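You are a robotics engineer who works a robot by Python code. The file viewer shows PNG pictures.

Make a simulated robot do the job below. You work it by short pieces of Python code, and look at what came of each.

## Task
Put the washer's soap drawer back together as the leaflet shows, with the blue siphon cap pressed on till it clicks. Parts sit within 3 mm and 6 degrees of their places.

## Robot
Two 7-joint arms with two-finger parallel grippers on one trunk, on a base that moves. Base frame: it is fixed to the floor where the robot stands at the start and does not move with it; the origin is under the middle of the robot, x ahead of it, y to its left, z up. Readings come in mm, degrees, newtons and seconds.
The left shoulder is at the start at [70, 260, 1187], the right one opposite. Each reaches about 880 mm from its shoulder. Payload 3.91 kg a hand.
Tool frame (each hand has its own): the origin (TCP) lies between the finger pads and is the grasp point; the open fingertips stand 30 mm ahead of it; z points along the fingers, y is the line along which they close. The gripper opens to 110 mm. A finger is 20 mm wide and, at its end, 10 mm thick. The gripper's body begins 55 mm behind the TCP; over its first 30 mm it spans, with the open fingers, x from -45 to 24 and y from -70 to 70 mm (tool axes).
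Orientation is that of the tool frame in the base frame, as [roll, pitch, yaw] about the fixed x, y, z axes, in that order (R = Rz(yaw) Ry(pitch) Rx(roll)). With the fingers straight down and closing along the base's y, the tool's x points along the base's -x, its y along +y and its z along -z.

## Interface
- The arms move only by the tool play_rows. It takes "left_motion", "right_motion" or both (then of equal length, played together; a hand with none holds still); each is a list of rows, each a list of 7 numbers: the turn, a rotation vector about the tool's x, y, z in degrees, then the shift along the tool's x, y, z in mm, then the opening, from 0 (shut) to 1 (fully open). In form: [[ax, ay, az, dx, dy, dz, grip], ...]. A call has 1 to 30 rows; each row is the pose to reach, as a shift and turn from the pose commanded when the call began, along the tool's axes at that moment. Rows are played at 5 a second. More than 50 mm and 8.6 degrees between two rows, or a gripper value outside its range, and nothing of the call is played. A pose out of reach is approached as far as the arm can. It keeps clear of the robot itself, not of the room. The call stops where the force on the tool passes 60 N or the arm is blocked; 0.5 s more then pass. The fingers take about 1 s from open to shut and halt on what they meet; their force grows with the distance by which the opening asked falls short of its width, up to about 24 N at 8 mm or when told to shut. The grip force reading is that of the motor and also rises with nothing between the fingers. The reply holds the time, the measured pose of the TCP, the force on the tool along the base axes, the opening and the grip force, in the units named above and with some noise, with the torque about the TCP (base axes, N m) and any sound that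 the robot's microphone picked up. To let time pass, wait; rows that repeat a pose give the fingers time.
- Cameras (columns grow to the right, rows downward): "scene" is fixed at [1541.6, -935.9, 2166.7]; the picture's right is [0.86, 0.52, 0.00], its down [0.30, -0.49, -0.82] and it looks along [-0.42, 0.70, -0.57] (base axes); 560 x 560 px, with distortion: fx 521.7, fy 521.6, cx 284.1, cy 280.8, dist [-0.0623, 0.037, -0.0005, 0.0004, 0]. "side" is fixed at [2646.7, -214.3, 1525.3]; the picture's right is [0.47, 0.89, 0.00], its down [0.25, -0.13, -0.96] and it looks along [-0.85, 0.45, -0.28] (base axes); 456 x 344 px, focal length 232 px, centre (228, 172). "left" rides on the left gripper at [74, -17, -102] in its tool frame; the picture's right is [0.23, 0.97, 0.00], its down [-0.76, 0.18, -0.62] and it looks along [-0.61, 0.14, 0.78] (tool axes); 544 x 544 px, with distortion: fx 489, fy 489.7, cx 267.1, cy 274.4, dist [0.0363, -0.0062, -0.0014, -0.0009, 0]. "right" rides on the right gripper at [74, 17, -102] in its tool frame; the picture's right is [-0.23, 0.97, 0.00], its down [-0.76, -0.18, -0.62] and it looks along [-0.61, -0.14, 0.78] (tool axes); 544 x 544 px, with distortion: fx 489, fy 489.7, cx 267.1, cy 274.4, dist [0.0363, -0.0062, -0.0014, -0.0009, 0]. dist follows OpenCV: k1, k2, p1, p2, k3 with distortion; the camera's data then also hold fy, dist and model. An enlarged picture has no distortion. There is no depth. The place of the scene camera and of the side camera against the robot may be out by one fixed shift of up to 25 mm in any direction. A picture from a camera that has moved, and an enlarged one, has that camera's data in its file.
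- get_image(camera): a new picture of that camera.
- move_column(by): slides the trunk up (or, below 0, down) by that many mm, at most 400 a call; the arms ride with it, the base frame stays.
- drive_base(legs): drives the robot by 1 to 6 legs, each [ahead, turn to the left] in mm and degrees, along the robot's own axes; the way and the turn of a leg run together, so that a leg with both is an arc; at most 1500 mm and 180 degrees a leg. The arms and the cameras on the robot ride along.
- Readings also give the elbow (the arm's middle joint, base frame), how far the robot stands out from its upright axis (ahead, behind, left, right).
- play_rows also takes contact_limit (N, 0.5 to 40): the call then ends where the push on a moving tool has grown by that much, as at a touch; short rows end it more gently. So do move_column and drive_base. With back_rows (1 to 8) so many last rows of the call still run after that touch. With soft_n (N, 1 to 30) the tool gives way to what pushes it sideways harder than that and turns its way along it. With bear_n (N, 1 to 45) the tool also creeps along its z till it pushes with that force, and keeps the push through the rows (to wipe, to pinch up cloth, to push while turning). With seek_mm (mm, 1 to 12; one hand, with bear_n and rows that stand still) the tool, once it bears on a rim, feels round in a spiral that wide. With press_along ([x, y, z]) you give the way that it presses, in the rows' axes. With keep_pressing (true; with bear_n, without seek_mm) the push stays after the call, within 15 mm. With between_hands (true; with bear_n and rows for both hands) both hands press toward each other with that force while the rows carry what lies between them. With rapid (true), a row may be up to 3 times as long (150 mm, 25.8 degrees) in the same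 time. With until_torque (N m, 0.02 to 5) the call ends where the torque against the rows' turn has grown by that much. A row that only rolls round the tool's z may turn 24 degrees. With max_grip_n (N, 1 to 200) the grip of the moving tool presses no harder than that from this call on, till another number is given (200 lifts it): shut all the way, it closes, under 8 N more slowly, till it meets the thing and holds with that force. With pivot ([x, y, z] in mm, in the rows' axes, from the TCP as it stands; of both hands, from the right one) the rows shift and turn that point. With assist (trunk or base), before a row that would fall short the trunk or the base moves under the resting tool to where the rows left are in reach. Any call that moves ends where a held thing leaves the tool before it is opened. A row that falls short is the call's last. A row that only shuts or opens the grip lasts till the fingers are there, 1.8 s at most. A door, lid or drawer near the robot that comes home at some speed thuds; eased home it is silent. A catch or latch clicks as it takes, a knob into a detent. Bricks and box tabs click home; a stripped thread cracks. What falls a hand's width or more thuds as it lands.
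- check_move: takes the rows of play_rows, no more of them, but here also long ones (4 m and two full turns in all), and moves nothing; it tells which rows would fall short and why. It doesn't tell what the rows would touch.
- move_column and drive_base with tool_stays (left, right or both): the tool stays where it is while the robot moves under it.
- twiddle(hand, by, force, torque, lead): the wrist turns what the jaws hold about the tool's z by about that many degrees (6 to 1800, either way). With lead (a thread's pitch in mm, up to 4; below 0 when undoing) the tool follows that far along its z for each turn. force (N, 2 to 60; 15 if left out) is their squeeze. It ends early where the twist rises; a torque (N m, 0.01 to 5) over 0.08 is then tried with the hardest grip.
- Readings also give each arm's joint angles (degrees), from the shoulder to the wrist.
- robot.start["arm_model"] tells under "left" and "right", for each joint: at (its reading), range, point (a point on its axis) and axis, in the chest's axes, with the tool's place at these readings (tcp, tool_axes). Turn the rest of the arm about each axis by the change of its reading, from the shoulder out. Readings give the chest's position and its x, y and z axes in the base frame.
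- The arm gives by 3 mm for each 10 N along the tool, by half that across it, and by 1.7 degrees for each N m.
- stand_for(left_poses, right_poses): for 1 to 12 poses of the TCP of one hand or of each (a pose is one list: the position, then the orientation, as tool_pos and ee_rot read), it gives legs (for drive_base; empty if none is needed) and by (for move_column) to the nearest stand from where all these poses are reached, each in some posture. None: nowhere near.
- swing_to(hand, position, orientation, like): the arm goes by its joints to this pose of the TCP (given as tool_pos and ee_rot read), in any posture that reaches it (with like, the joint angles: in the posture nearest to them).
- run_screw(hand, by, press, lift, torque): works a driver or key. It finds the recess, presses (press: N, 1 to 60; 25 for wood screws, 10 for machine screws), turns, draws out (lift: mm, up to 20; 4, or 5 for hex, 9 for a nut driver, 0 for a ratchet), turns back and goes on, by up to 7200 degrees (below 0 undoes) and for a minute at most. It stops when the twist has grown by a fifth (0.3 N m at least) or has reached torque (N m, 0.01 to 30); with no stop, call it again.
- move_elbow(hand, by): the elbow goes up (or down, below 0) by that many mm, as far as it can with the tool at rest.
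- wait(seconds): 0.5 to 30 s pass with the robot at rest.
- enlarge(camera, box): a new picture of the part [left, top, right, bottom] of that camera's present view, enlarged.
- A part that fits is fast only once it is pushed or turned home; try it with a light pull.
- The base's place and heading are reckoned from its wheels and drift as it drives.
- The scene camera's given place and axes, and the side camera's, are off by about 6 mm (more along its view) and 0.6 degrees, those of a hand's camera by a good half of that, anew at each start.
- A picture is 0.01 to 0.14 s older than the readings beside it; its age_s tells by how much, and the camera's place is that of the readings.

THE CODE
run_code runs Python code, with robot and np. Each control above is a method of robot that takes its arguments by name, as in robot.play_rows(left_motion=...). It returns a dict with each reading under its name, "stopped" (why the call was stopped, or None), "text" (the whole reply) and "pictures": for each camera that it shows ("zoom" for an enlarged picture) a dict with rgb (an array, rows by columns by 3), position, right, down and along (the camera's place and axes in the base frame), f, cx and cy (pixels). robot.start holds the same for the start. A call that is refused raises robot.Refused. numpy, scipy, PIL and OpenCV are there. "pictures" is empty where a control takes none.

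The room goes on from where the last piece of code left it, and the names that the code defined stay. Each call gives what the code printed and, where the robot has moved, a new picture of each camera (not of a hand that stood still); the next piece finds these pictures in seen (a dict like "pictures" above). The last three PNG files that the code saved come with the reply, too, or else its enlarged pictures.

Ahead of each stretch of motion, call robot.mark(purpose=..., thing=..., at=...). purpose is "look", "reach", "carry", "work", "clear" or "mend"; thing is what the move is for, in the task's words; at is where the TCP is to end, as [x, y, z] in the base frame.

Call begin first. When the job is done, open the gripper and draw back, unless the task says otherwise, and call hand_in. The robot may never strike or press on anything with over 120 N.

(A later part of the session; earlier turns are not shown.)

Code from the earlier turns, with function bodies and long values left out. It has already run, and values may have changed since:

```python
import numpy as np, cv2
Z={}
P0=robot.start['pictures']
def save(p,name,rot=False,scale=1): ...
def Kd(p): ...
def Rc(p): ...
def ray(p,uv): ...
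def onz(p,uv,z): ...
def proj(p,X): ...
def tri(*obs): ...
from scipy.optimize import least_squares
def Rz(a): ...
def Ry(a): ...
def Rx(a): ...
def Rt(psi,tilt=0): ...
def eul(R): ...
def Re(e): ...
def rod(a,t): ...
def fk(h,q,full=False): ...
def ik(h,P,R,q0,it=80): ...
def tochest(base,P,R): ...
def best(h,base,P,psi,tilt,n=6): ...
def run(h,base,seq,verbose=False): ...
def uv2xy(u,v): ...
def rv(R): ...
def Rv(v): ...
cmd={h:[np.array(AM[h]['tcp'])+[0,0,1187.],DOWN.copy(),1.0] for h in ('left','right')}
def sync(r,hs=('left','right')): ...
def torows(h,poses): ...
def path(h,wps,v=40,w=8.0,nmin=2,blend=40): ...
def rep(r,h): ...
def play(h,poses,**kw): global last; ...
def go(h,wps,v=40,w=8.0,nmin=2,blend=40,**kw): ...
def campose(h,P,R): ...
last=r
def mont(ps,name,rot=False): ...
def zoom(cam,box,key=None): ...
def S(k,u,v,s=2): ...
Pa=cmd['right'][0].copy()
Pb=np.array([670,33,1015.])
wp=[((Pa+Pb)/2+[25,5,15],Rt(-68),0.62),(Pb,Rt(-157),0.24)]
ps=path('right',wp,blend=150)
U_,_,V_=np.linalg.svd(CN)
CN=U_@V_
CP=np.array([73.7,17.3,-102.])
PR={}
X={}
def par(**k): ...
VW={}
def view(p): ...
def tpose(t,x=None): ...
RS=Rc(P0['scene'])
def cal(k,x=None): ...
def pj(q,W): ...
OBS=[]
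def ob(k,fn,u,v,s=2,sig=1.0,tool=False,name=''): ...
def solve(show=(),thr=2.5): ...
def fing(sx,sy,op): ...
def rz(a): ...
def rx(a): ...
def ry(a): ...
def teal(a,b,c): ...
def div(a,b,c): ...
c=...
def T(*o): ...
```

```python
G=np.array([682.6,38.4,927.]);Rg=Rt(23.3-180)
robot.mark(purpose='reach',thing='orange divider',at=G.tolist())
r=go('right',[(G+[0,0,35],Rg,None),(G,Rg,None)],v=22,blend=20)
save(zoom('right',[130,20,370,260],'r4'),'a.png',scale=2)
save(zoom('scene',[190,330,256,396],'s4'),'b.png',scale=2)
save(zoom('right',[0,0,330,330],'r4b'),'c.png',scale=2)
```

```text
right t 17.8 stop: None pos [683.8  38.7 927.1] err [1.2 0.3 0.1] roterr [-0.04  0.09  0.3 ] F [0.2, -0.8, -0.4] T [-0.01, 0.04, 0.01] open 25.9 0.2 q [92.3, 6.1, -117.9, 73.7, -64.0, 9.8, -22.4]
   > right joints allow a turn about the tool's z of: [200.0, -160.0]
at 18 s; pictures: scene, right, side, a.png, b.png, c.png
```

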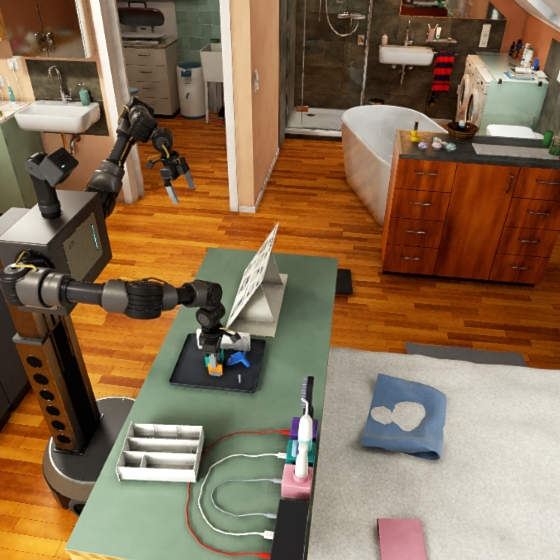

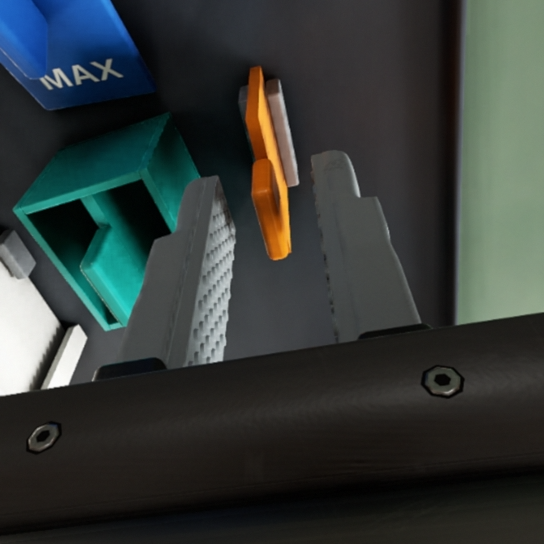

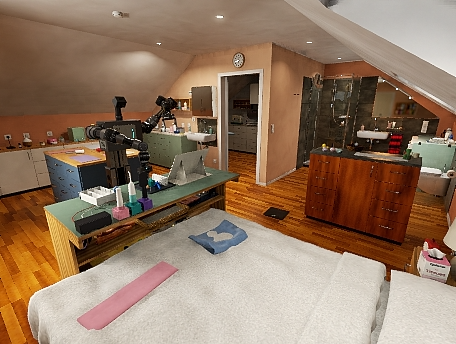

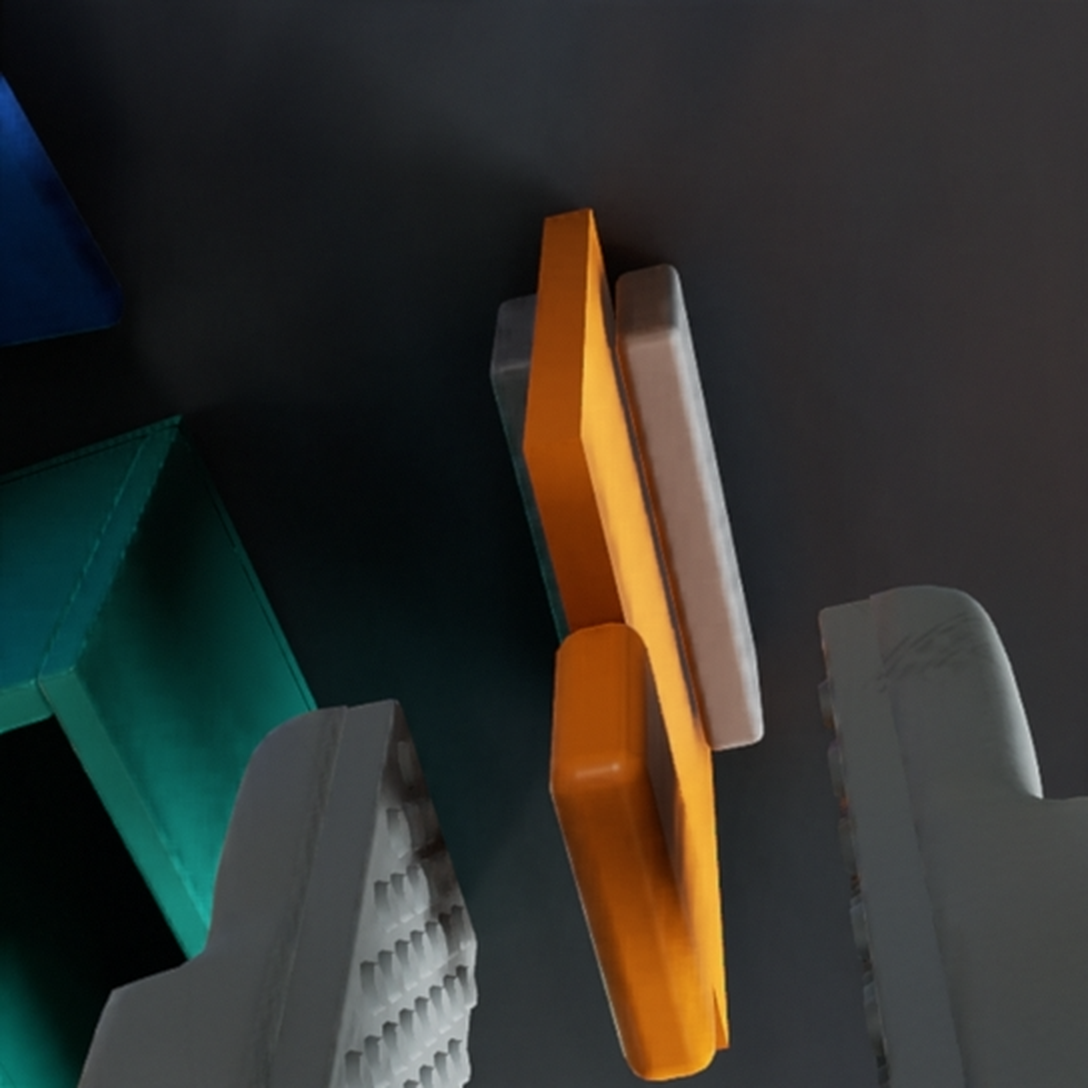

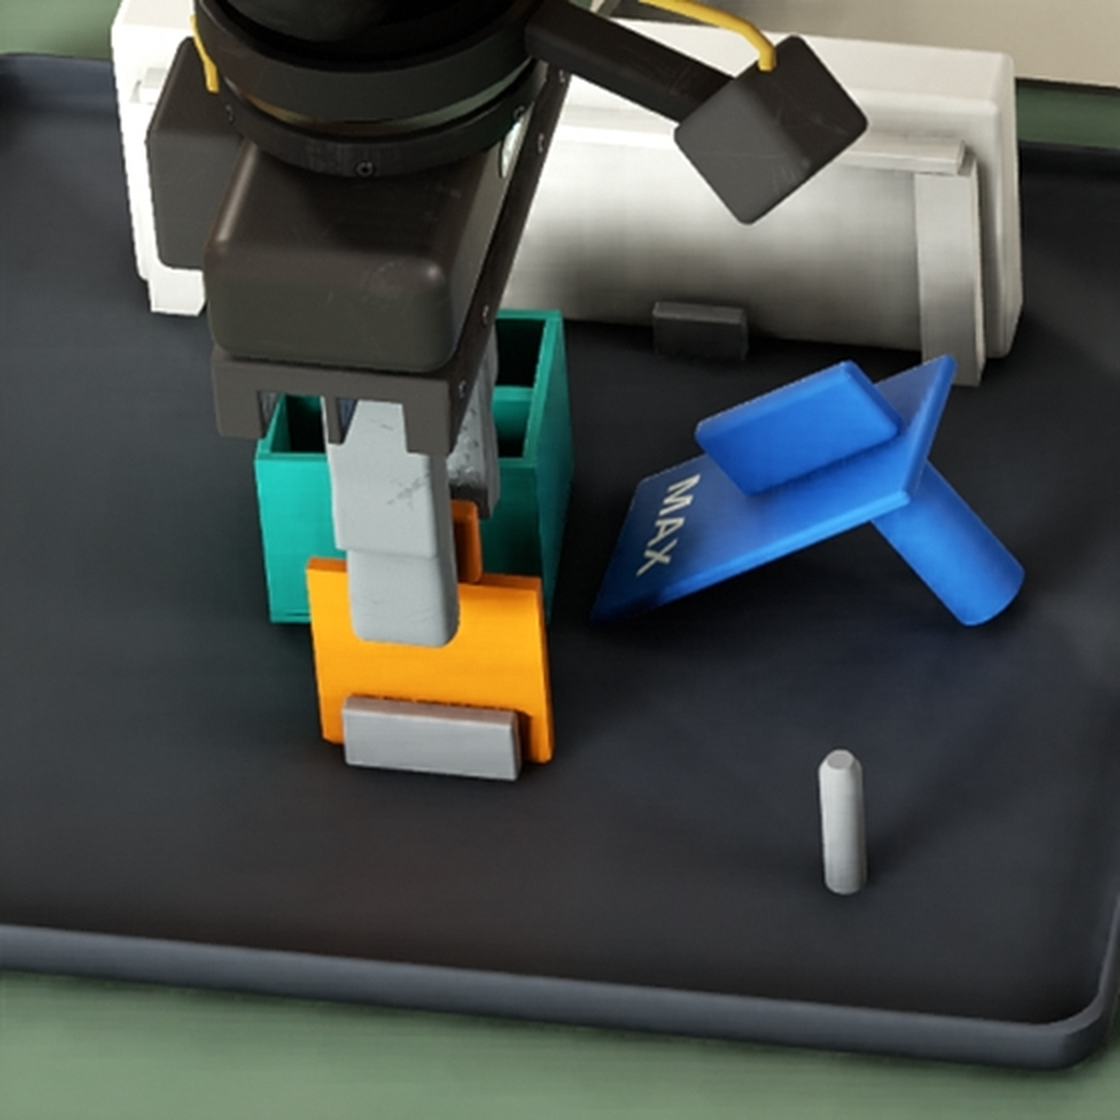

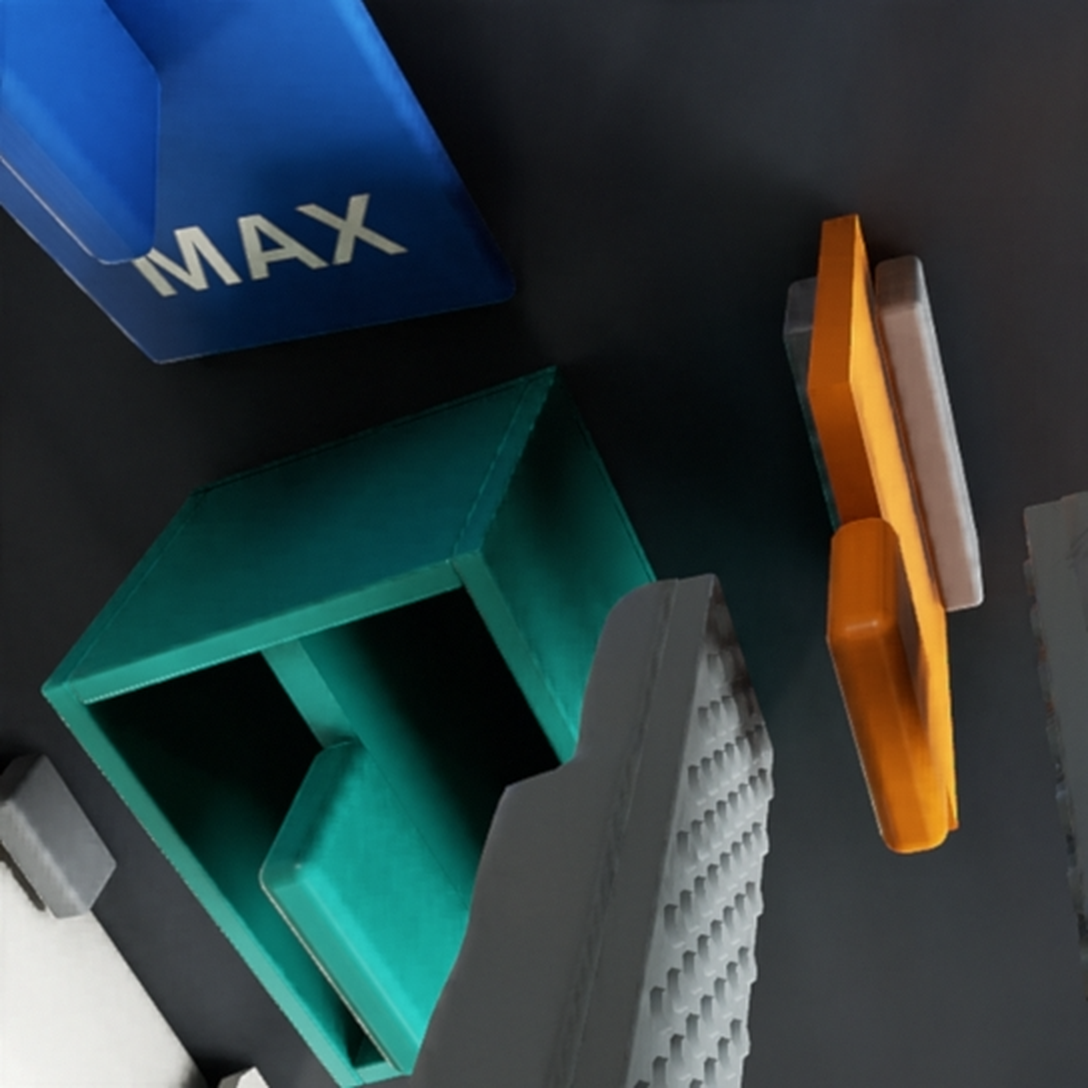

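```python
for a,b,c,u,v in [(1,1,1,524,449),(1,-1,1,582,437),(-1,-1,1,729,1047)]: ob('r4',div(a,b,c),u,v)
par(divch=(1,2))
def divb(a,b): return lambda x:np.r_[x['div'][:2],x['ztray']]+rz(x['div'][2])@rx(x['divlean'][0])@(x['divD']*[a/2,b/2,0]+[0,0,x['divch'][0]])
ob('r4',divb(1,1),545,219,sig=1.5);ob('r4',divb(1,-1),591,209,sig=1.5)
for a,b,c,u,v in [(1,-1,1,480,549),(1,1,1,41,691),(1,-1,0,556,365),(1,1,0,191,491)]: ob('r4b',teal(a,b,c),u,v)
ob('s4',fing(1,-1,25.9),492,519,2,1.5,True)
solve(['hp','hr','hf','sp','sr','fw','fd','fl','ztray','teal','tealD','div','divD','divlean','divch'])
P,R=tpose(last['t']);print(P,R.T@(div(0,0,1)(X)-P),rv(R@Rt(X['div'][2]-180).T))
```

```text
rms 0.52 []
hp [-1.36 -1.61  0.65] +- [0.45 0.26 0.63]
hr [ 0.08  0.04 -0.26] +- [0.09 0.1  0.08]
hf [0.] +- [0.]
sp [-23.3  -22.59 -22.79] +- [ 8.41  9.14 10.07]
sr [ 0.2  -0.49 -1.07] +- [0.26 0.25 0.23]
fw [9.73] +- [0.08]
fd [0.87] +- [0.13]
fl [29.98] +- [0.3]
ztray [846.3] +- [0.92]
teal [645.85  83.46  28.75] +- [0.41 0.35 0.15]
tealD [57.64 47.29 45.43] +- [0.24 0.21 0.34]
div [682.55  38.38  23.16] +- [0.37 0.34 0.18]
divD [47.62  3.65 47.81] +- [0.19 0.11 0.4 ]
divlean [-0.11] +- [0.23]
divch [0.88] +- [0.75]
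[683.48  38.55 926.96] [-0.87 -0.34 32.84] [-0.08  0.05  0.28]
at 18 s; pictures: none, as the robot has not moved
```

```python
par(dr=([660,-350,29],30),zt=(843,5),drL=(214,10),drp=(51.5,3),drH=(55,5),drt=(2.4,.4))
def D(fn,key='dr'): return lambda x:np.r_[x[key][:2],x['zt']]+np.array(fn(x),float)@rz(x[key][2]).T
def ridge(i,e,key='dr'): return D(lambda x:[e*x['drL'][0],i*x['drp'][0],x['drH'][0]],key)
for i,f,b in [(1.5,(243,207),(1040,231)),(.5,(188,370),(1005,396)),(-.5,(134,529),(975,555)),(-1.5,(74,710),(940,739))]:
    ob('sd',ridge(i,0),*f,sig=1.5);ob('sd',ridge(i,1),*b,sig=1.5)
ob('r2d',ridge(1.5,0),143,231,sig=1.5);ob('r2d',ridge(1.5,1),694,998,sig=1.5)
def foot(s,e,key='dr'): return D(lambda x:[e*(x['drL'][0]+x['drt'][0]),s*(1.5*x['drp'][0]+x['drt'][0]/2),0],key)
ob('sd',foot(-1,1),973,877,sig=1.5);ob('sd',foot(-1,0),112,851,sig=3);ob('r2d',foot(1,1),749,861,sig=1.5);ob('r2d',foot(1,0),256,116,sig=3)
par(slot=([75,145],10),ribd=(5,2),ribH=(53,4),ribw=(5,1),post=([200,0,38],[10,.3,10]))
def rib(j,s,side,tip,key='dr'): return D(lambda x:[x['slot'][j]+s*x['ribd'][0],x['drp'][0]+side*((x['drp'][0]-x['drt'][0])/2-tip*x['ribw'][0]),x['ribH'][0]],key)
for j,s,u,v in [(0,-1,449,365),(0,1,486,366),(1,-1,717,373),(1,1,755,374)]: ob('sd',rib(j,s,-1,1),u,v,sig=1.5)
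ob('r2d',rib(0,-1,-1,1),156,564,sig=1.5);ob('r2d',rib(0,1,-1,1),183,600,sig=1.5)
ob('sd',D(lambda x:x['post']),924,502)
solve(['sp','sr','dr','zt','drL','drp','drH','slot','ribd','ribH','post'])
print(D(lambda x:[x['slot'][1],x['drp'][0],x['drH'][0]])(X))
robot.mark(purpose='reach',thing='orange divider',at=G.tolist())
r=play('right',[(cmd['right'][0],cmd['right'][1],0.0)])
save(zoom('right',[130,20,370,260],'r5'),'a.png',scale=2)
```

```text
rms 0.54 []
sp [-22.82 -28.43 -12.9 ] +- [7.47 6.67 7.33]
sr [ 0.13 -0.61 -1.15] +- [0.21 0.2  0.17]
dr [ 655.3  -366.66   28.4 ] +- [1.2  1.37 0.2 ]
zt [839.98] +- [1.46]
drL [211.56] +- [0.86]
drp [50.76] +- [0.33]
drH [55.23] +- [0.93]
slot [ 70.44 140.24] +- [0.54 0.8 ]
ribd [4.83] +- [0.29]
ribH [53.29] +- [1.03]
post [193.11   0.    42.99] +- [0.92 0.3  1.32]
[ 754.52 -255.3   895.21]
right t 18.3 stop: None pos [683.9  38.8 928.2] err [1.3 0.4 1.2] roterr [-0.04  0.09  0.3 ] F [-0.2, 0.2, -0.3] T [-0.03, 0.01, 0.01] open 5.0 23.7 q [92.4, 6.1, -117.8, 73.7, -64.1, 9.8, -22.4]
   > right joints allow a turn about the tool's z of: [200.0, -160.0]
at 18 s; pictures: scene, right, side, a.png
```

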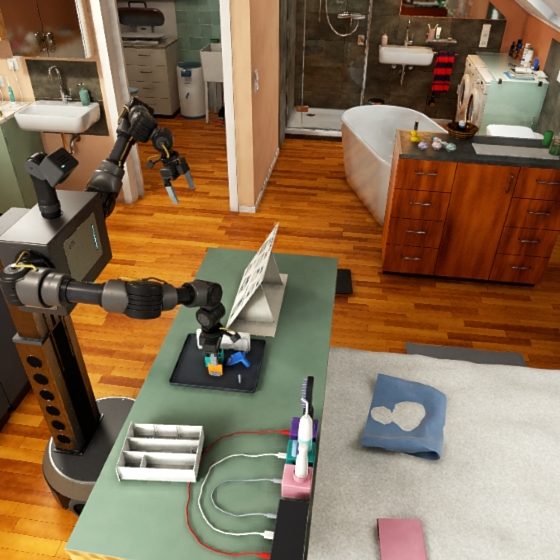

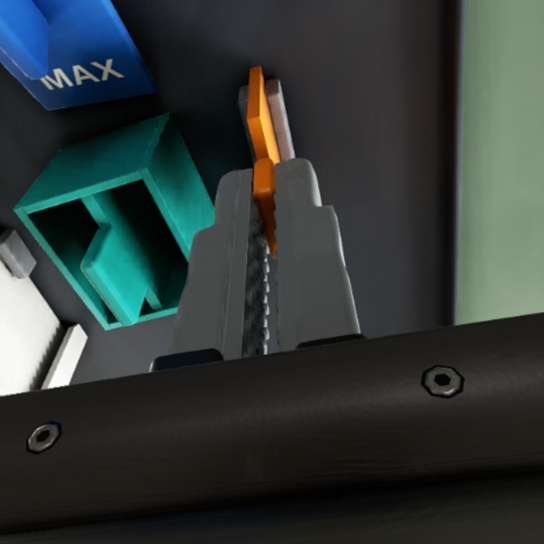

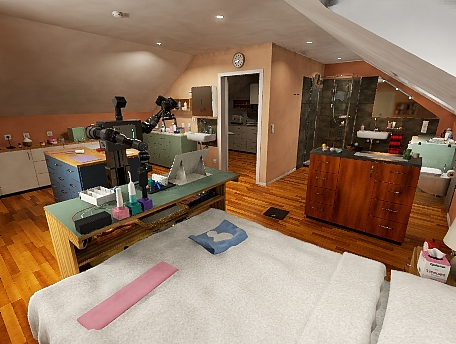

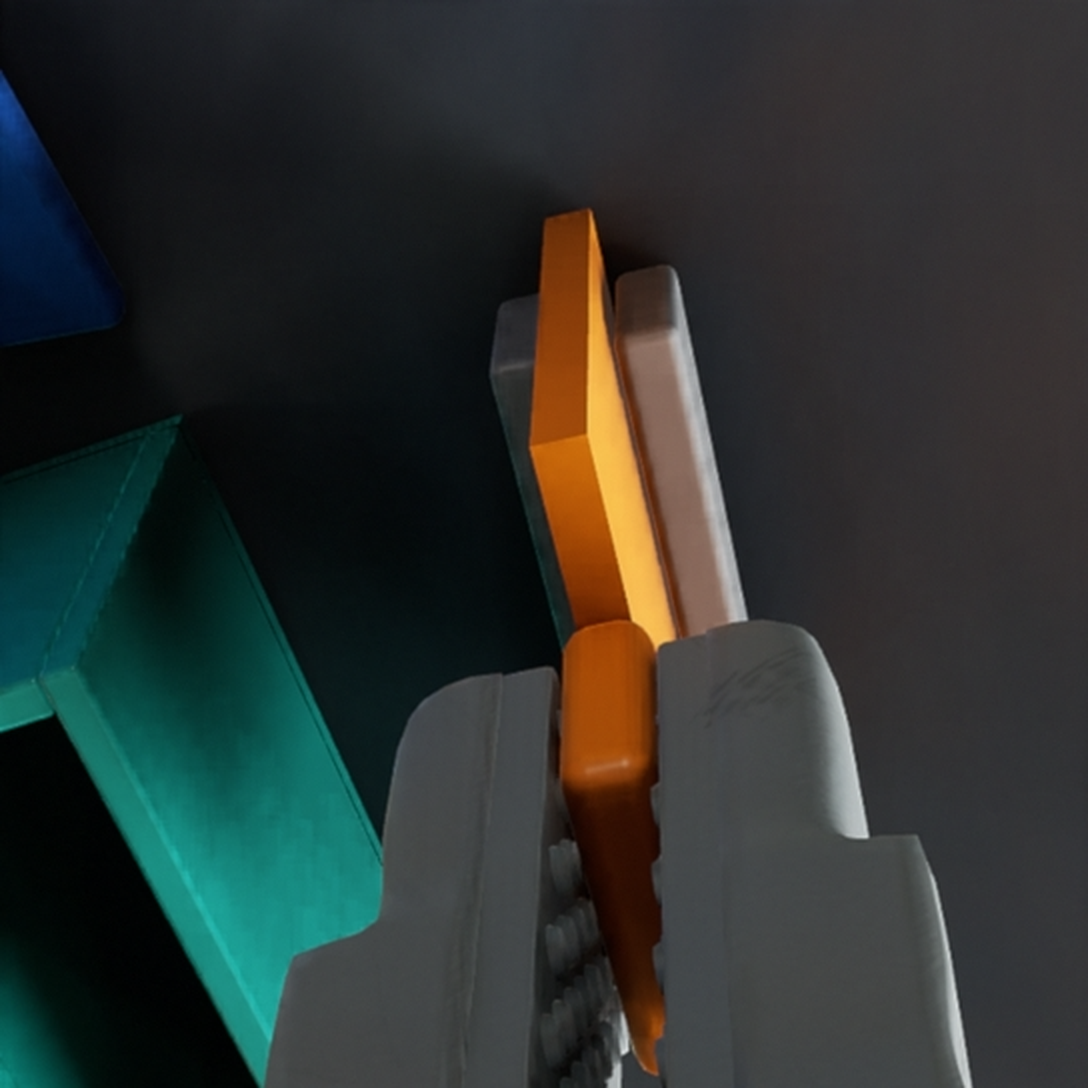

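```python
Hs=D(lambda x:[x['slot'][1],x['drp'][0]+0.9,x['drH'][0]])(X);Hs[2]=990
Rs=Rt(X['dr'][2]-90-.3)
ps=path('right',[(G+[0,0,70],None,None),(Hs+[0,0,15],Rs,None),(Hs,Rs,None)],v=32,blend=30);print(len(ps))
c=robot.check_move(right_motion=torows('right',ps))['text'];print(c)
if c.startswith('every'):
    robot.mark(purpose='carry',thing='orange divider',at=Hs.tolist())
    r=play('right',ps)
    save(zoom('right',[170,10,370,210],'r6'),'a.png',scale=2)
    save(zoom('scene',[112,390,212,490],'s6'),'b.png',scale=2)
    save(zoom('right',[0,0,544,544],'r6b'),'c.png',scale=2)
```

```text
17
every row is in reach
right t 22.2 stop: None pos [ 755.5 -254.5  990.2] err [1.41 0.01 0.2 ] roterr [-0.22 -0.23 -0.1 ] F [-0.1, 0.5, -0.2] T [0.0, 0.05, -0.04] open 5.0 24.7 q [106.7, 44.7, -127.3, 93.6, -64.0, 9.9, -139.1]
   > right joints allow a turn about the tool's z of: [310.0, -30.0]
at 22 s; pictures: scene, right, side, a.png, b.png, c.png
```

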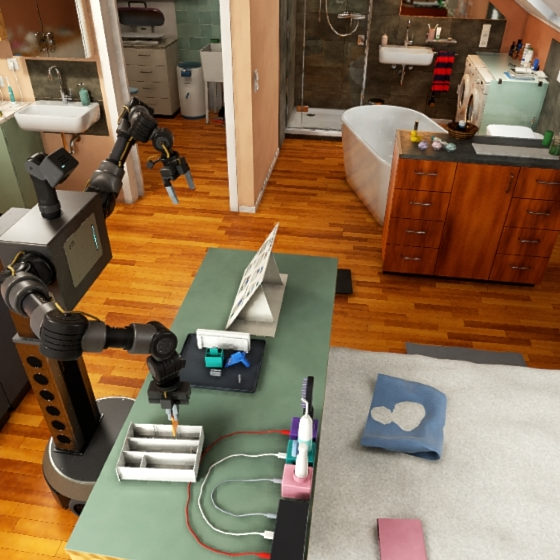

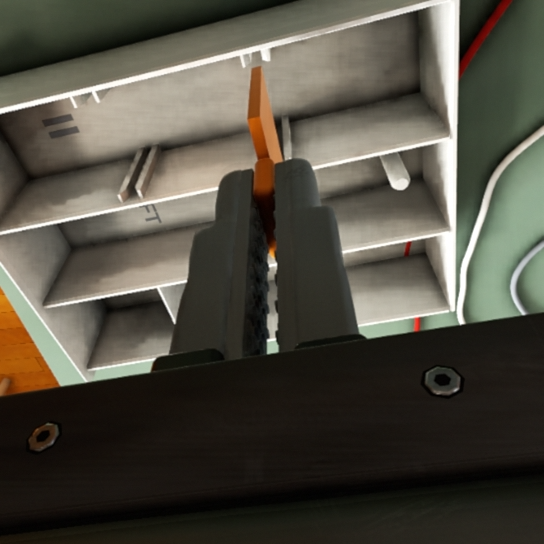

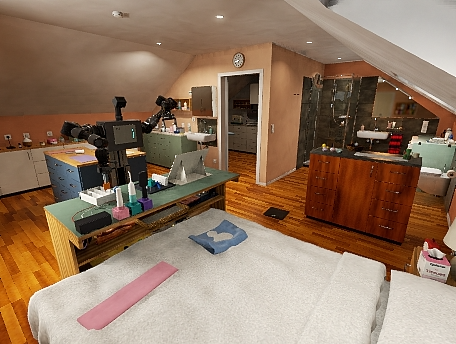

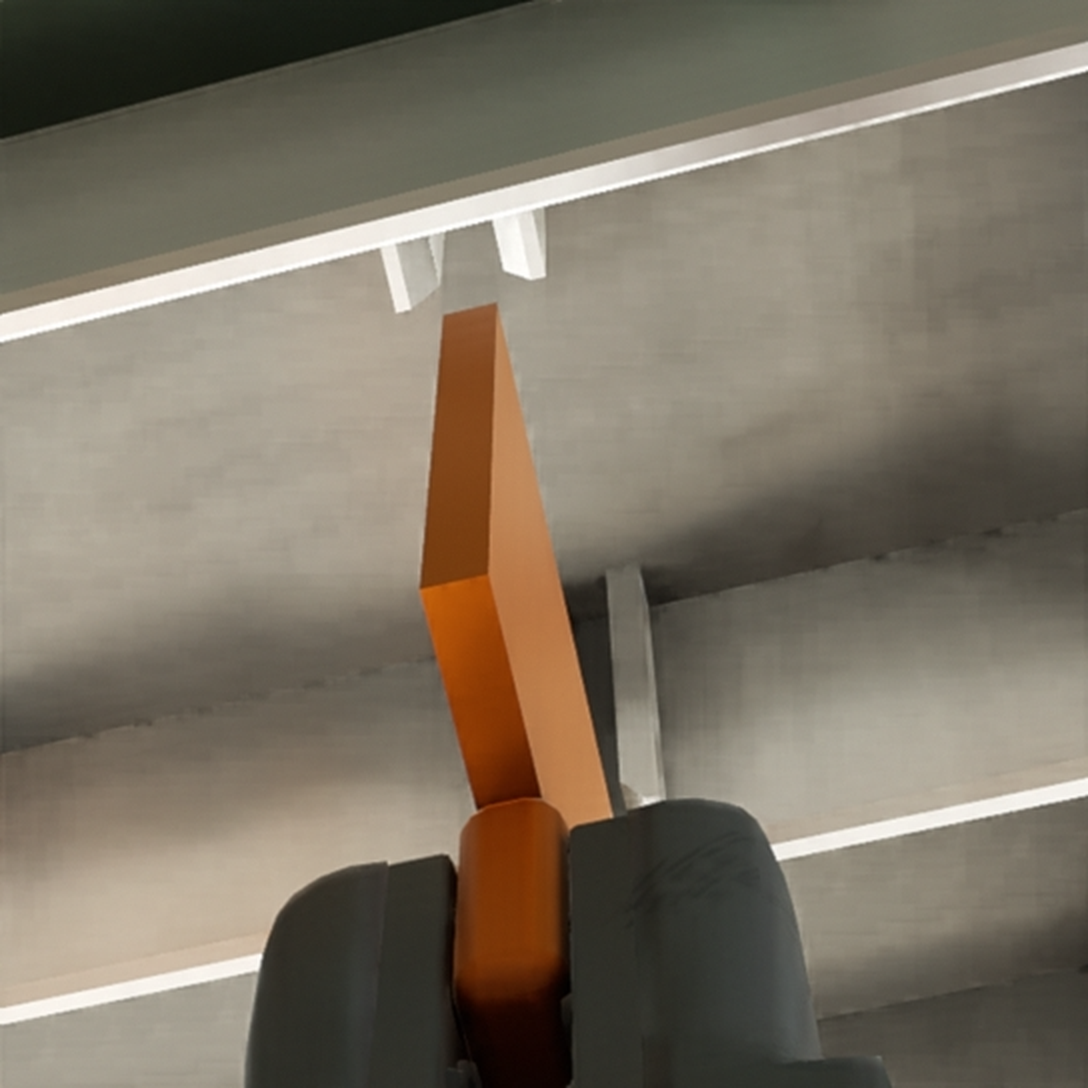

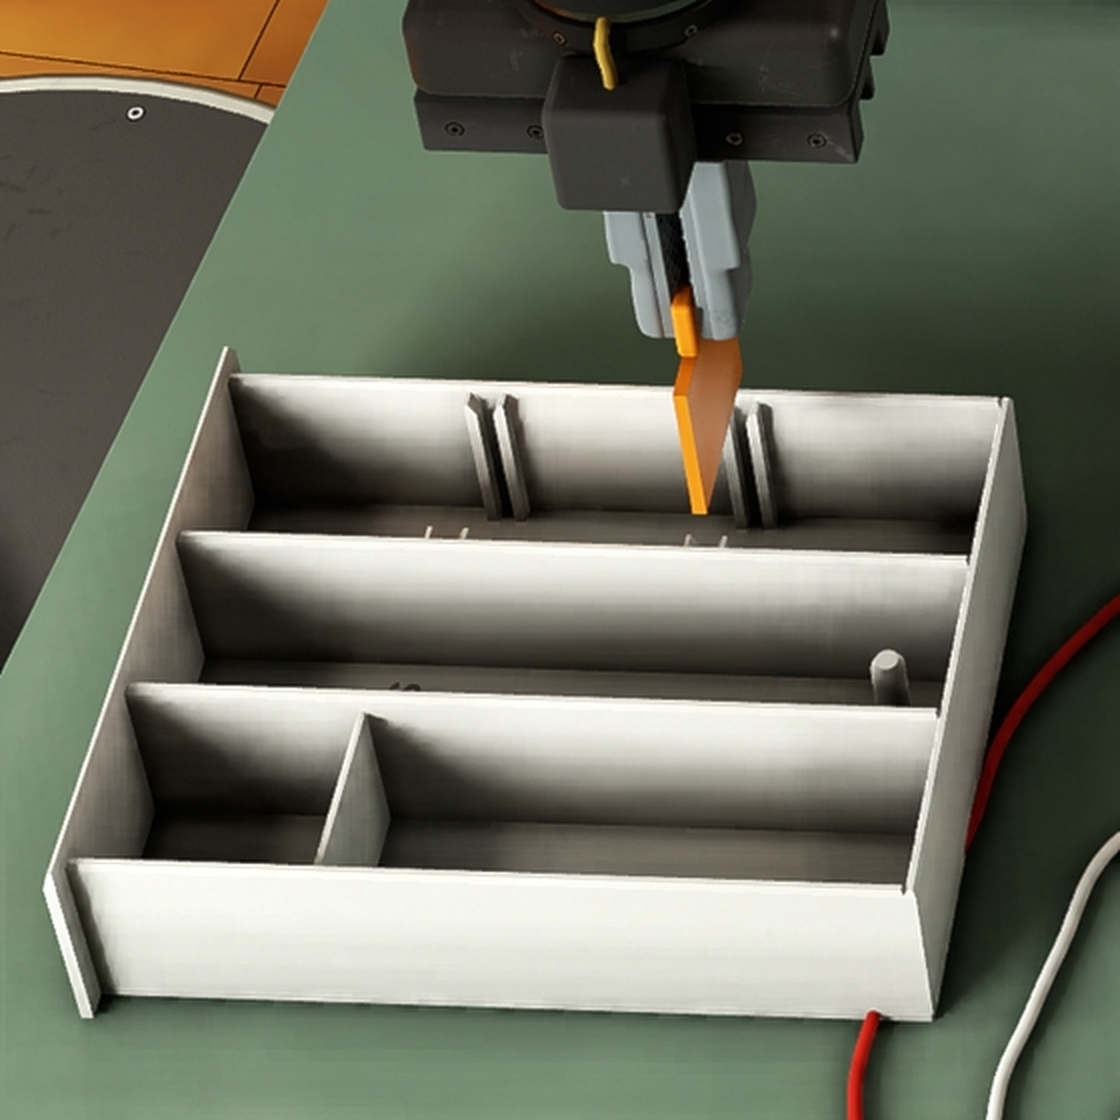

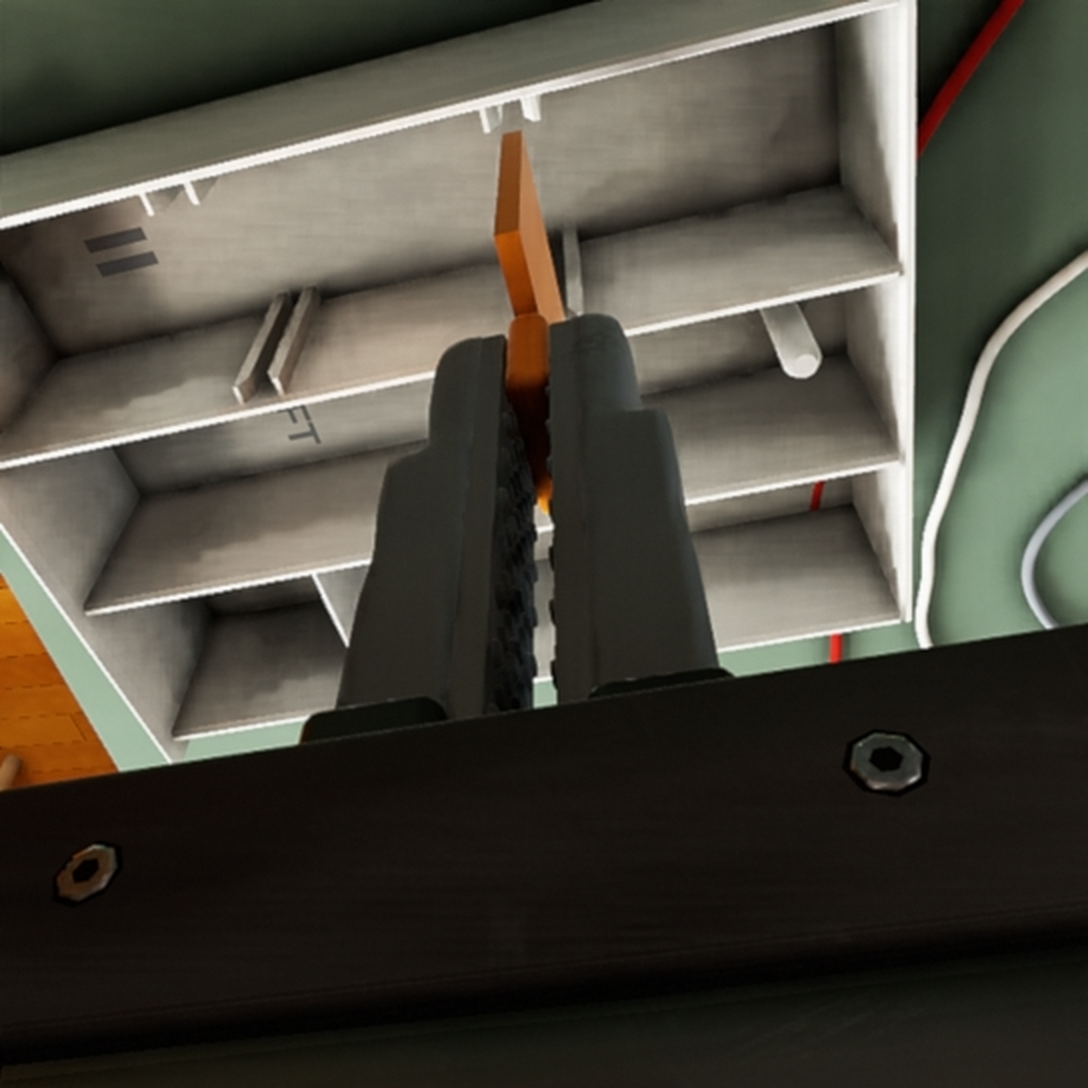

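```python
zoom('right',[340,110,480,250],'r6p');zoom('right',[20,240,190,410],'r6t');zoom('right',[0,70,170,240],'r6s')
def wall(i,key='dr'): return D(lambda x:[[0,i*x['drp'][0],x['drH'][0]],[200,i*x['drp'][0],x['drH'][0]]],key)
for i,u,v in [(.5,0,1016),(.5,260,964),(.5,778,851),(.5,1087,790)]: ob('r6',wall(i),u,v)
for i,u,v in [(1.5,0,319),(1.5,1087,47)]: ob('r6',wall(i),u,v,sig=1.5)
for i,e,u,v in [(.5,1,899,272),(-.5,0,87,613),(-.5,1,899,463),(-1.5,0,175,740),(-1.5,1,899,622)]: ob('r6b',ridge(i,e),u,v)
ob('r6b',wall(.5),0,466)
ob('r6',rib(1,-1,1,1),402,311);ob('r6',rib(1,1,1,1),538,279)
ob('r6b',rib(0,-1,1,1),151,215);ob('r6b',rib(0,1,1,1),195,205)
ob('r6b',D(lambda x:x['post']),803,364)
par(hdiv=([-.87,0,32.85],[.3,.5,.3]),hdivr=([0,0,0],[.5,.3,.3]))
def RV(v): return cv2.Rodrigues(np.radians(v))[0]
def hdiv(a,b,c): return lambda x:x['hdiv']+RV(x['hdivr'])@(x['divD']*[a/2,b/2,c]-[0,0,c*x['divch'][0]])
for a,b,c,u,v in [(1,-1,0,420,589),(1,1,0,488,574),(1,-1,1,443,316),(1,1,1,496,303)]: ob('r6',hdiv(a,b,c),u,v,tool=True)
for a,b,c,u,v in [(-1,-1,0,673,394),(-1,1,0,687,395),(-1,-1,1,694,513),(-1,1,1,707,514)]: ob('s6',hdiv(a,b,c),u,v,tool=True,sig=.7)
for j,s,u,v in [(0,-1,429,526),(0,1,465,527),(1,-1,689,535),(1,1,724,536)]: ob('s6',rib(j,s,-1,1),u,v,sig=.7)
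solve(['hp','hr','sp','sr','dr','zt','drL','drp','drH','drt','slot','ribd','ribH','ribw','post','hdiv','hdivr','divD','divch'])
def indr(W,key='dr'): return rz(X[key][2]).T@(W-np.r_[X[key][:2],X['zt']])
P,R=tpose(last['t']);print('tool',P,P-cmd['right'][0],rv(R@cmd['right'][1].T))
for a,c in [(1,1),(-1,1),(1,0),(-1,0)]: print(indr(P+R@hdiv(a,0,c)(X))-[X['slot'][1],X['drp'][0],0])
save(Z['r6p'],'a.png',scale=2);save(Z['r6t'],'b.png',scale=2);save(Z['r6s'],'c.png',scale=2)
```

```text
rms 1.11 [('r6(260,964)', [2.6, 0.0]), ('r6(1087,790)', [3.2, 0.0]), ('r6(0,319)', [-7.4, 0.0]), ('r6(1087,47)', [-7.6, 0.0]), ('r6b(87,613)', [1.3, 4.5]), ('r6b(899,463)', [0.8, 4.9])]
hp [-1.46 -1.73  0.76] +- [0.38 0.25 0.54]
hr [ 0.07  0.01 -0.28] +- [0.08 0.09 0.07]
sp [-25.31 -26.2   -8.5 ] +- [5.23 4.25 6.45]
sr [-0.04 -0.66 -1.24] +- [0.15 0.16 0.1 ]
dr [ 654.89 -366.86   28.31] +- [0.57 0.64 0.12]
zt [841.86] +- [1.04]
drL [211.27] +- [0.65]
drp [50.76] +- [0.19]
drH [55.49] +- [0.88]
drt [2.62] +- [0.35]
slot [ 70.49 140.38] +- [0.4  0.49]
ribd [4.87] +- [0.09]
ribH [53.08] +- [0.91]
ribw [3.76] +- [0.33]
post [192.98   0.36  41.88] +- [0.67 0.31 1.1 ]
hdiv [-0.95  0.12 32.95] +- [0.17 0.13 0.28]
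hdivr [ 0.12 -0.16  0.08] +- [0.15 0.15 0.23]
divD [47.68  3.62 48.02] +- [0.17 0.08 0.37]
divch [0.33] +- [0.48]
tool [ 754.72 -254.59  989.89] [ 0.63 -0.08 -0.11] [-0.14 -0.15 -0.04]
[ 0.99 23.23 67.24]
[  0.72 -24.46  67.53]
[  1.04  23.52 114.93]
[  0.77 -24.16 115.22]
at 22 s; pictures: a.png, b.png, c.png
```

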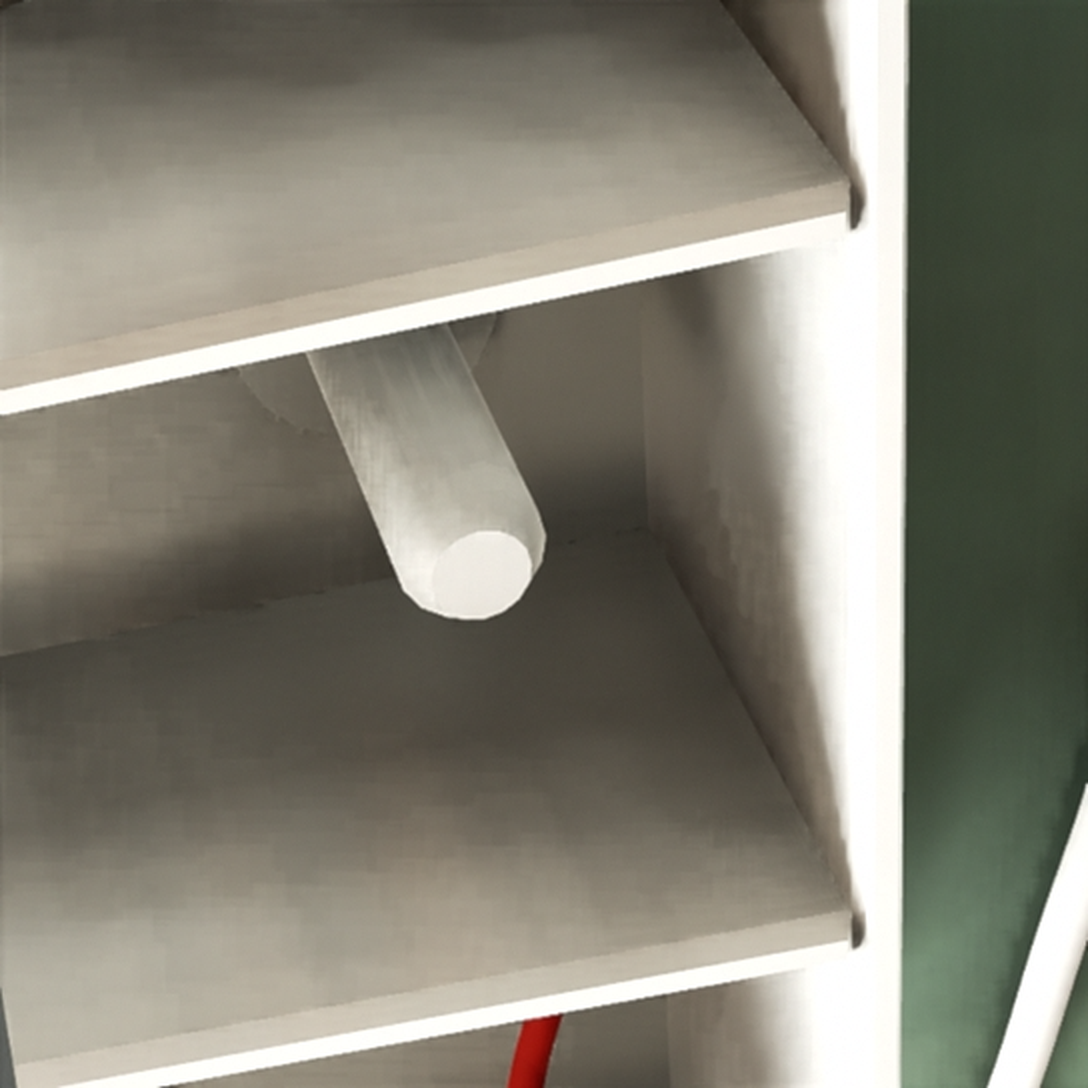

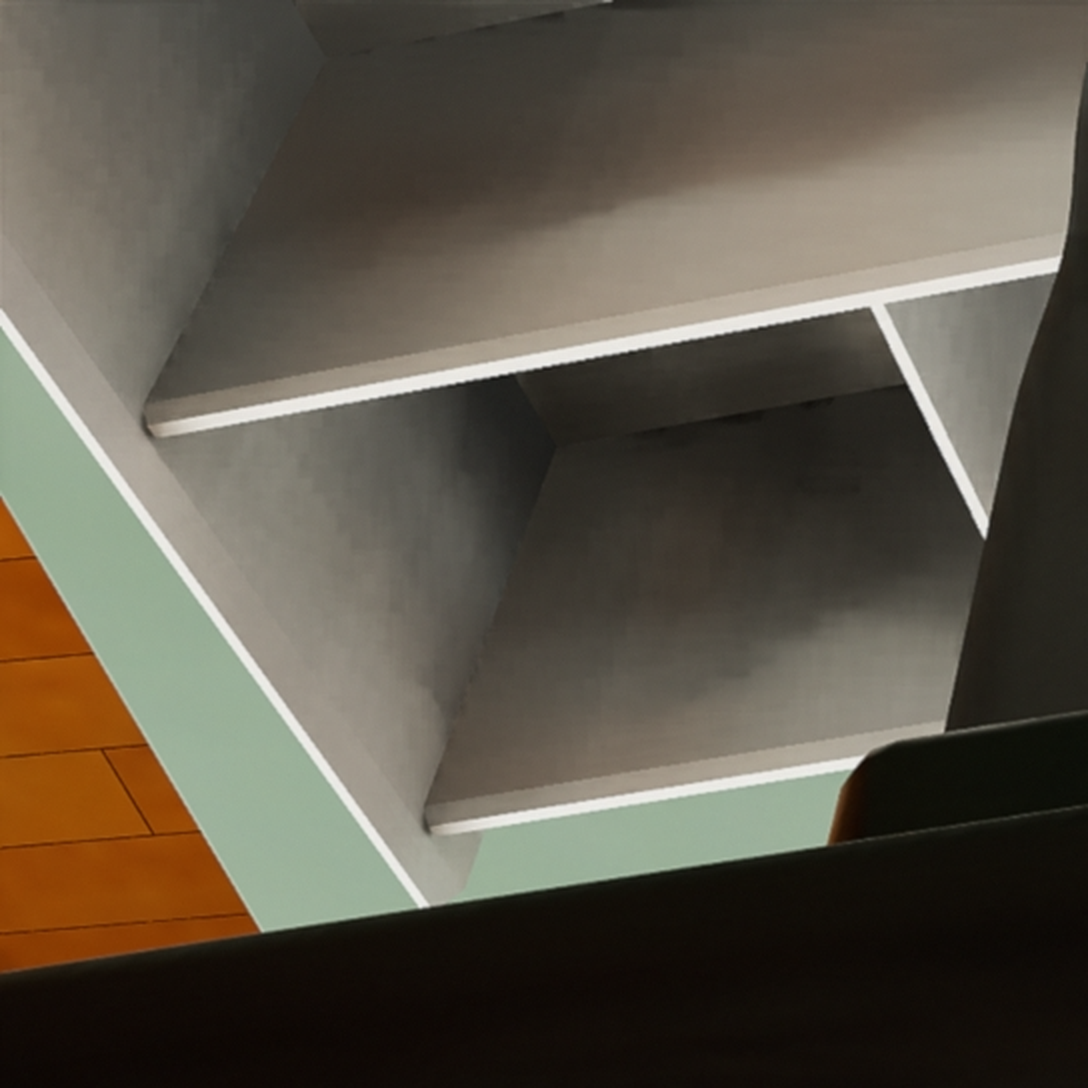

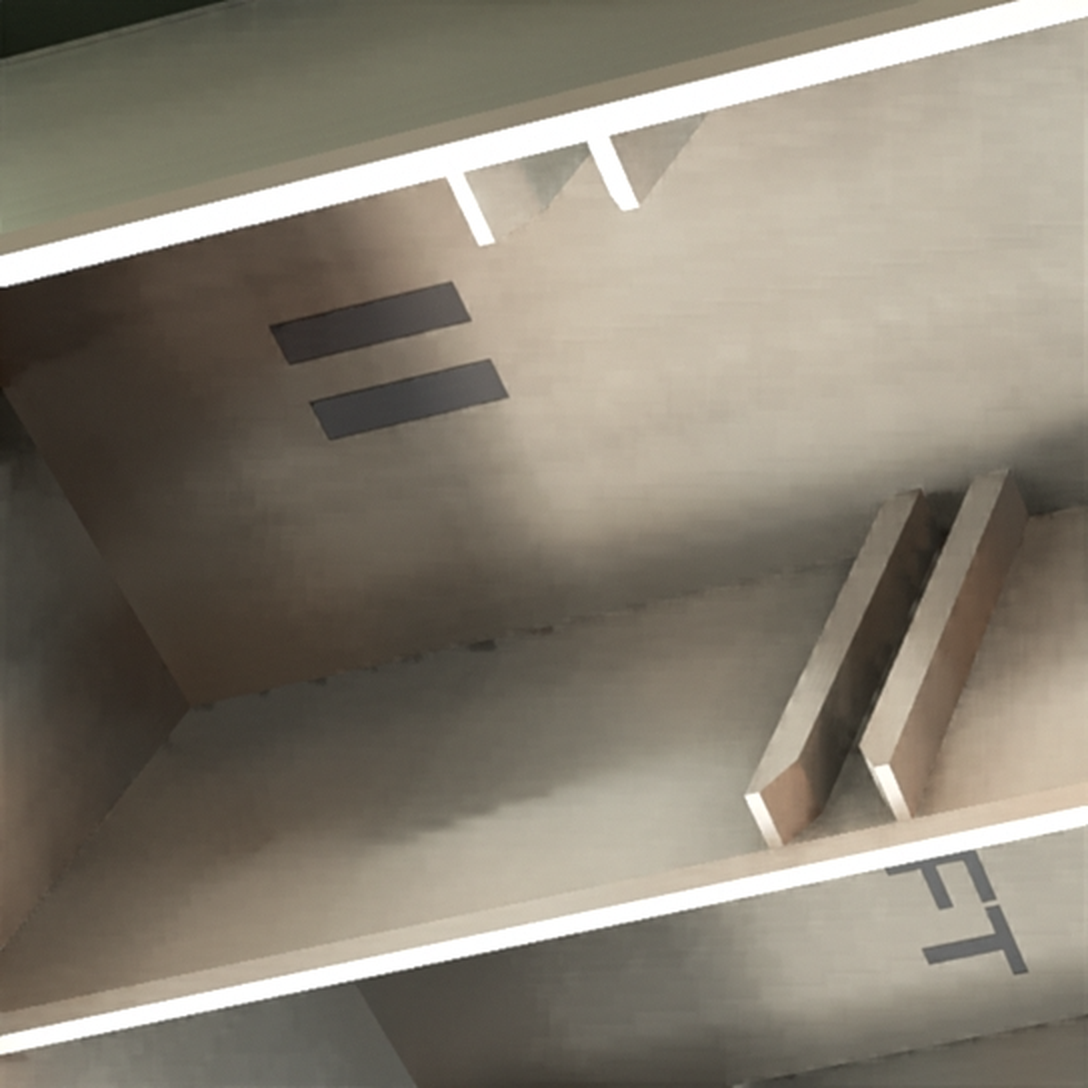

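```python
OBS[:]=[o for o in OBS if o['tool'] or o['k'] not in ('sd','r2d','r6','r6b','s6')]
PR.pop('drp');X.pop('drp')
par(yo=(76.2,3),yi=(24,3),riby=(20,3),zf=(2.5,1),xp=(61,3),hpk=(50,4),drt=(2.6,.4))
def wy(x,i): return np.sign(i)*(x['yo'][0] if abs(i)>1 else x['yi'][0])
def yc(x): return (x['yo'][0]+x['yi'][0])/2
def ridge(i,e,key='dr'): return D(lambda x:[e*x['drL'][0],wy(x,i),x['drH'][0]],key)
def wall(i,key='dr'): return D(lambda x:[[0,wy(x,i),x['drH'][0]],[200,wy(x,i),x['drH'][0]]],key)
def foot(s,e,key='dr'): return D(lambda x:[e*(x['drL'][0]+x['drt'][0]),s*(x['yo'][0]+x['drt'][0]/2),0],key)
def floorc(i,s,e,key='dr'): return D(lambda x:[e*x['drL'][0],wy(x,i)+s*x['drt'][0]/2,x['zf'][0]],key)
def rib(j,s,side,key='dr'): return D(lambda x:[x['slot'][j]+s*x['ribd'][0],yc(x)+side*x['riby'][0],x['ribH'][0]],key)
def post(key='dr'): return D(lambda x:x['post'],key)
for i,f,b in [(1.5,(243,207),(1040,231)),(.5,(188,370),(1005,396)),(-.5,(134,529),(975,555)),(-1.5,(74,710),(940,739))]:
    ob('sd',ridge(i,0),*f,sig=1.);ob('sd',ridge(i,1),*b,sig=1.)
ob('r2d',ridge(1.5,0),143,231,sig=1.5);ob('r2d',ridge(1.5,1),694,998,sig=1.5)
ob('sd',foot(-1,1),973,877,sig=1.5);ob('r2d',foot(1,1),749,861,sig=1.5)
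for j,s,u,v in [(0,-1,449,365),(0,1,486,366),(1,-1,717,373),(1,1,755,374)]: ob('sd',rib(j,s,-1),u,v)
for j,s,u,v in [(0,-1,429,526),(0,1,465,527),(1,-1,689,535),(1,1,724,536)]: ob('s6',rib(j,s,-1),u,v,sig=.7)
ob('r2d',rib(0,-1,-1),156,564,sig=1.5);ob('r2d',rib(0,1,-1),183,600,sig=1.5)
ob('sd',post(),924,502,sig=.7);ob('s6',post(),887,659,sig=.7);ob('r6p',post(),482,575)
for i,u,v in [(.5,0,1016),(.5,260,964),(.5,778,851),(.5,1087,790),(1.5,0,322),(1.5,1087,50)]: ob('r6',wall(i),u,v,sig=1.5)
ob('r6p',ridge(.5,1),848,224,sig=2);ob('r6p',ridge(-.5,1),850,948,sig=2);ob('r6b',ridge(-1.5,1),899,622)
ob('r6t',ridge(-.5,0),150,431,sig=1.5);ob('r6t',ridge(-1.5,0),428,830,sig=1.5);ob('r6t',wall(-.5),1055,264);ob('r6t',wall(-1.5),855,763)
ob('r6',rib(1,-1,1),402,311);ob('r6',rib(1,1,1),538,279)
for s,sd,u,v in [(-1,1,487,245),(1,1,630,209),(-1,-1,751,794),(1,-1,881,764)]: ob('r6s',rib(0,s,sd),u,v)
ob('r6s',floorc(.5,1,0),191,707,sig=1.5);ob('r6t',floorc(-.5,1,0),325,58,sig=1.5);ob('r6t',floorc(-1.5,1,0),556,445,sig=1.5);ob('r6p',floorc(-.5,1,1),648,528,sig=2)
ob('r6t',D(lambda x:[[x['xp'][0],0,x['hpk'][0]],[x['xp'][0],-70,x['hpk'][0]]]),878,308);ob('r6t',D(lambda x:[[x['xp'][0],0,x['hpk'][0]],[x['xp'][0],-70,x['hpk'][0]]]),984,527)
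ob('sd',D(lambda x:[x['xp'][0],-x['yi'][0]-x['drt'][0]/2,x['hpk'][0]]),381,558);ob('sd',D(lambda x:[[x['xp'][0],0,x['hpk'][0]],[x['xp'][0],-70,x['hpk'][0]]]),333,710)
solve(['hp','hr','sp','sr','dr','zt','drL','yo','yi','drH','drt','zf','xp','hpk','slot','ribd','ribH','riby','post','hdiv','hdivr','divD','divch'])
P,R=tpose(last['t']);print('tool',P,P-cmd['right'][0],rv(R@cmd['right'][1].T))
for a,c in [(1,1),(-1,1),(1,0),(-1,0)]: print(indr(P+R@hdiv(a,0,c)(X))-[X['slot'][1],yc(X),0])
```

```text
rms 0.49 []
hp [-1.23 -1.7   0.42] +- [0.36 0.23 0.51]
hr [ 0.05  0.04 -0.27] +- [0.07 0.08 0.07]
sp [-27.57 -25.   -10.74] +- [4.9  3.95 5.97]
sr [-0.01 -0.7  -1.23] +- [0.13 0.14 0.09]
dr [ 654.44 -365.89   28.25] +- [0.52 0.61 0.1 ]
zt [842.14] +- [0.94]
drL [211.29] +- [0.58]
yo [76.09] +- [0.21]
yi [23.77] +- [0.1]
drH [54.4] +- [0.73]
drt [3.13] +- [0.32]
zf [3.39] +- [0.72]
xp [61.16] +- [0.44]
hpk [47.93] +- [1.03]
slot [ 70.88 140.31] +- [0.28 0.42]
ribd [4.87] +- [0.06]
ribH [52.52] +- [0.73]
riby [20.05] +- [0.08]
post [193.05  -0.01  42.5 ] +- [0.54 0.16 0.76]
hdiv [-0.89  0.18 32.9 ] +- [0.16 0.13 0.27]
hdivr [ 0.09 -0.17 -0.02] +- [0.15 0.15 0.22]
divD [47.6   3.62 47.88] +- [0.16 0.08 0.36]
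divch [0.37] +- [0.48]
tool [ 754.76 -254.56  989.9 ] [ 0.67 -0.05 -0.1 ] [-0.13 -0.14 -0.04]
[ 1.01 23.18 67.21]
[  0.87 -24.42  67.49]
[  1.04  23.47 114.72]
[  0.9  -24.13 115.  ]
at 22 s; pictures: none, as the robot has not moved
```

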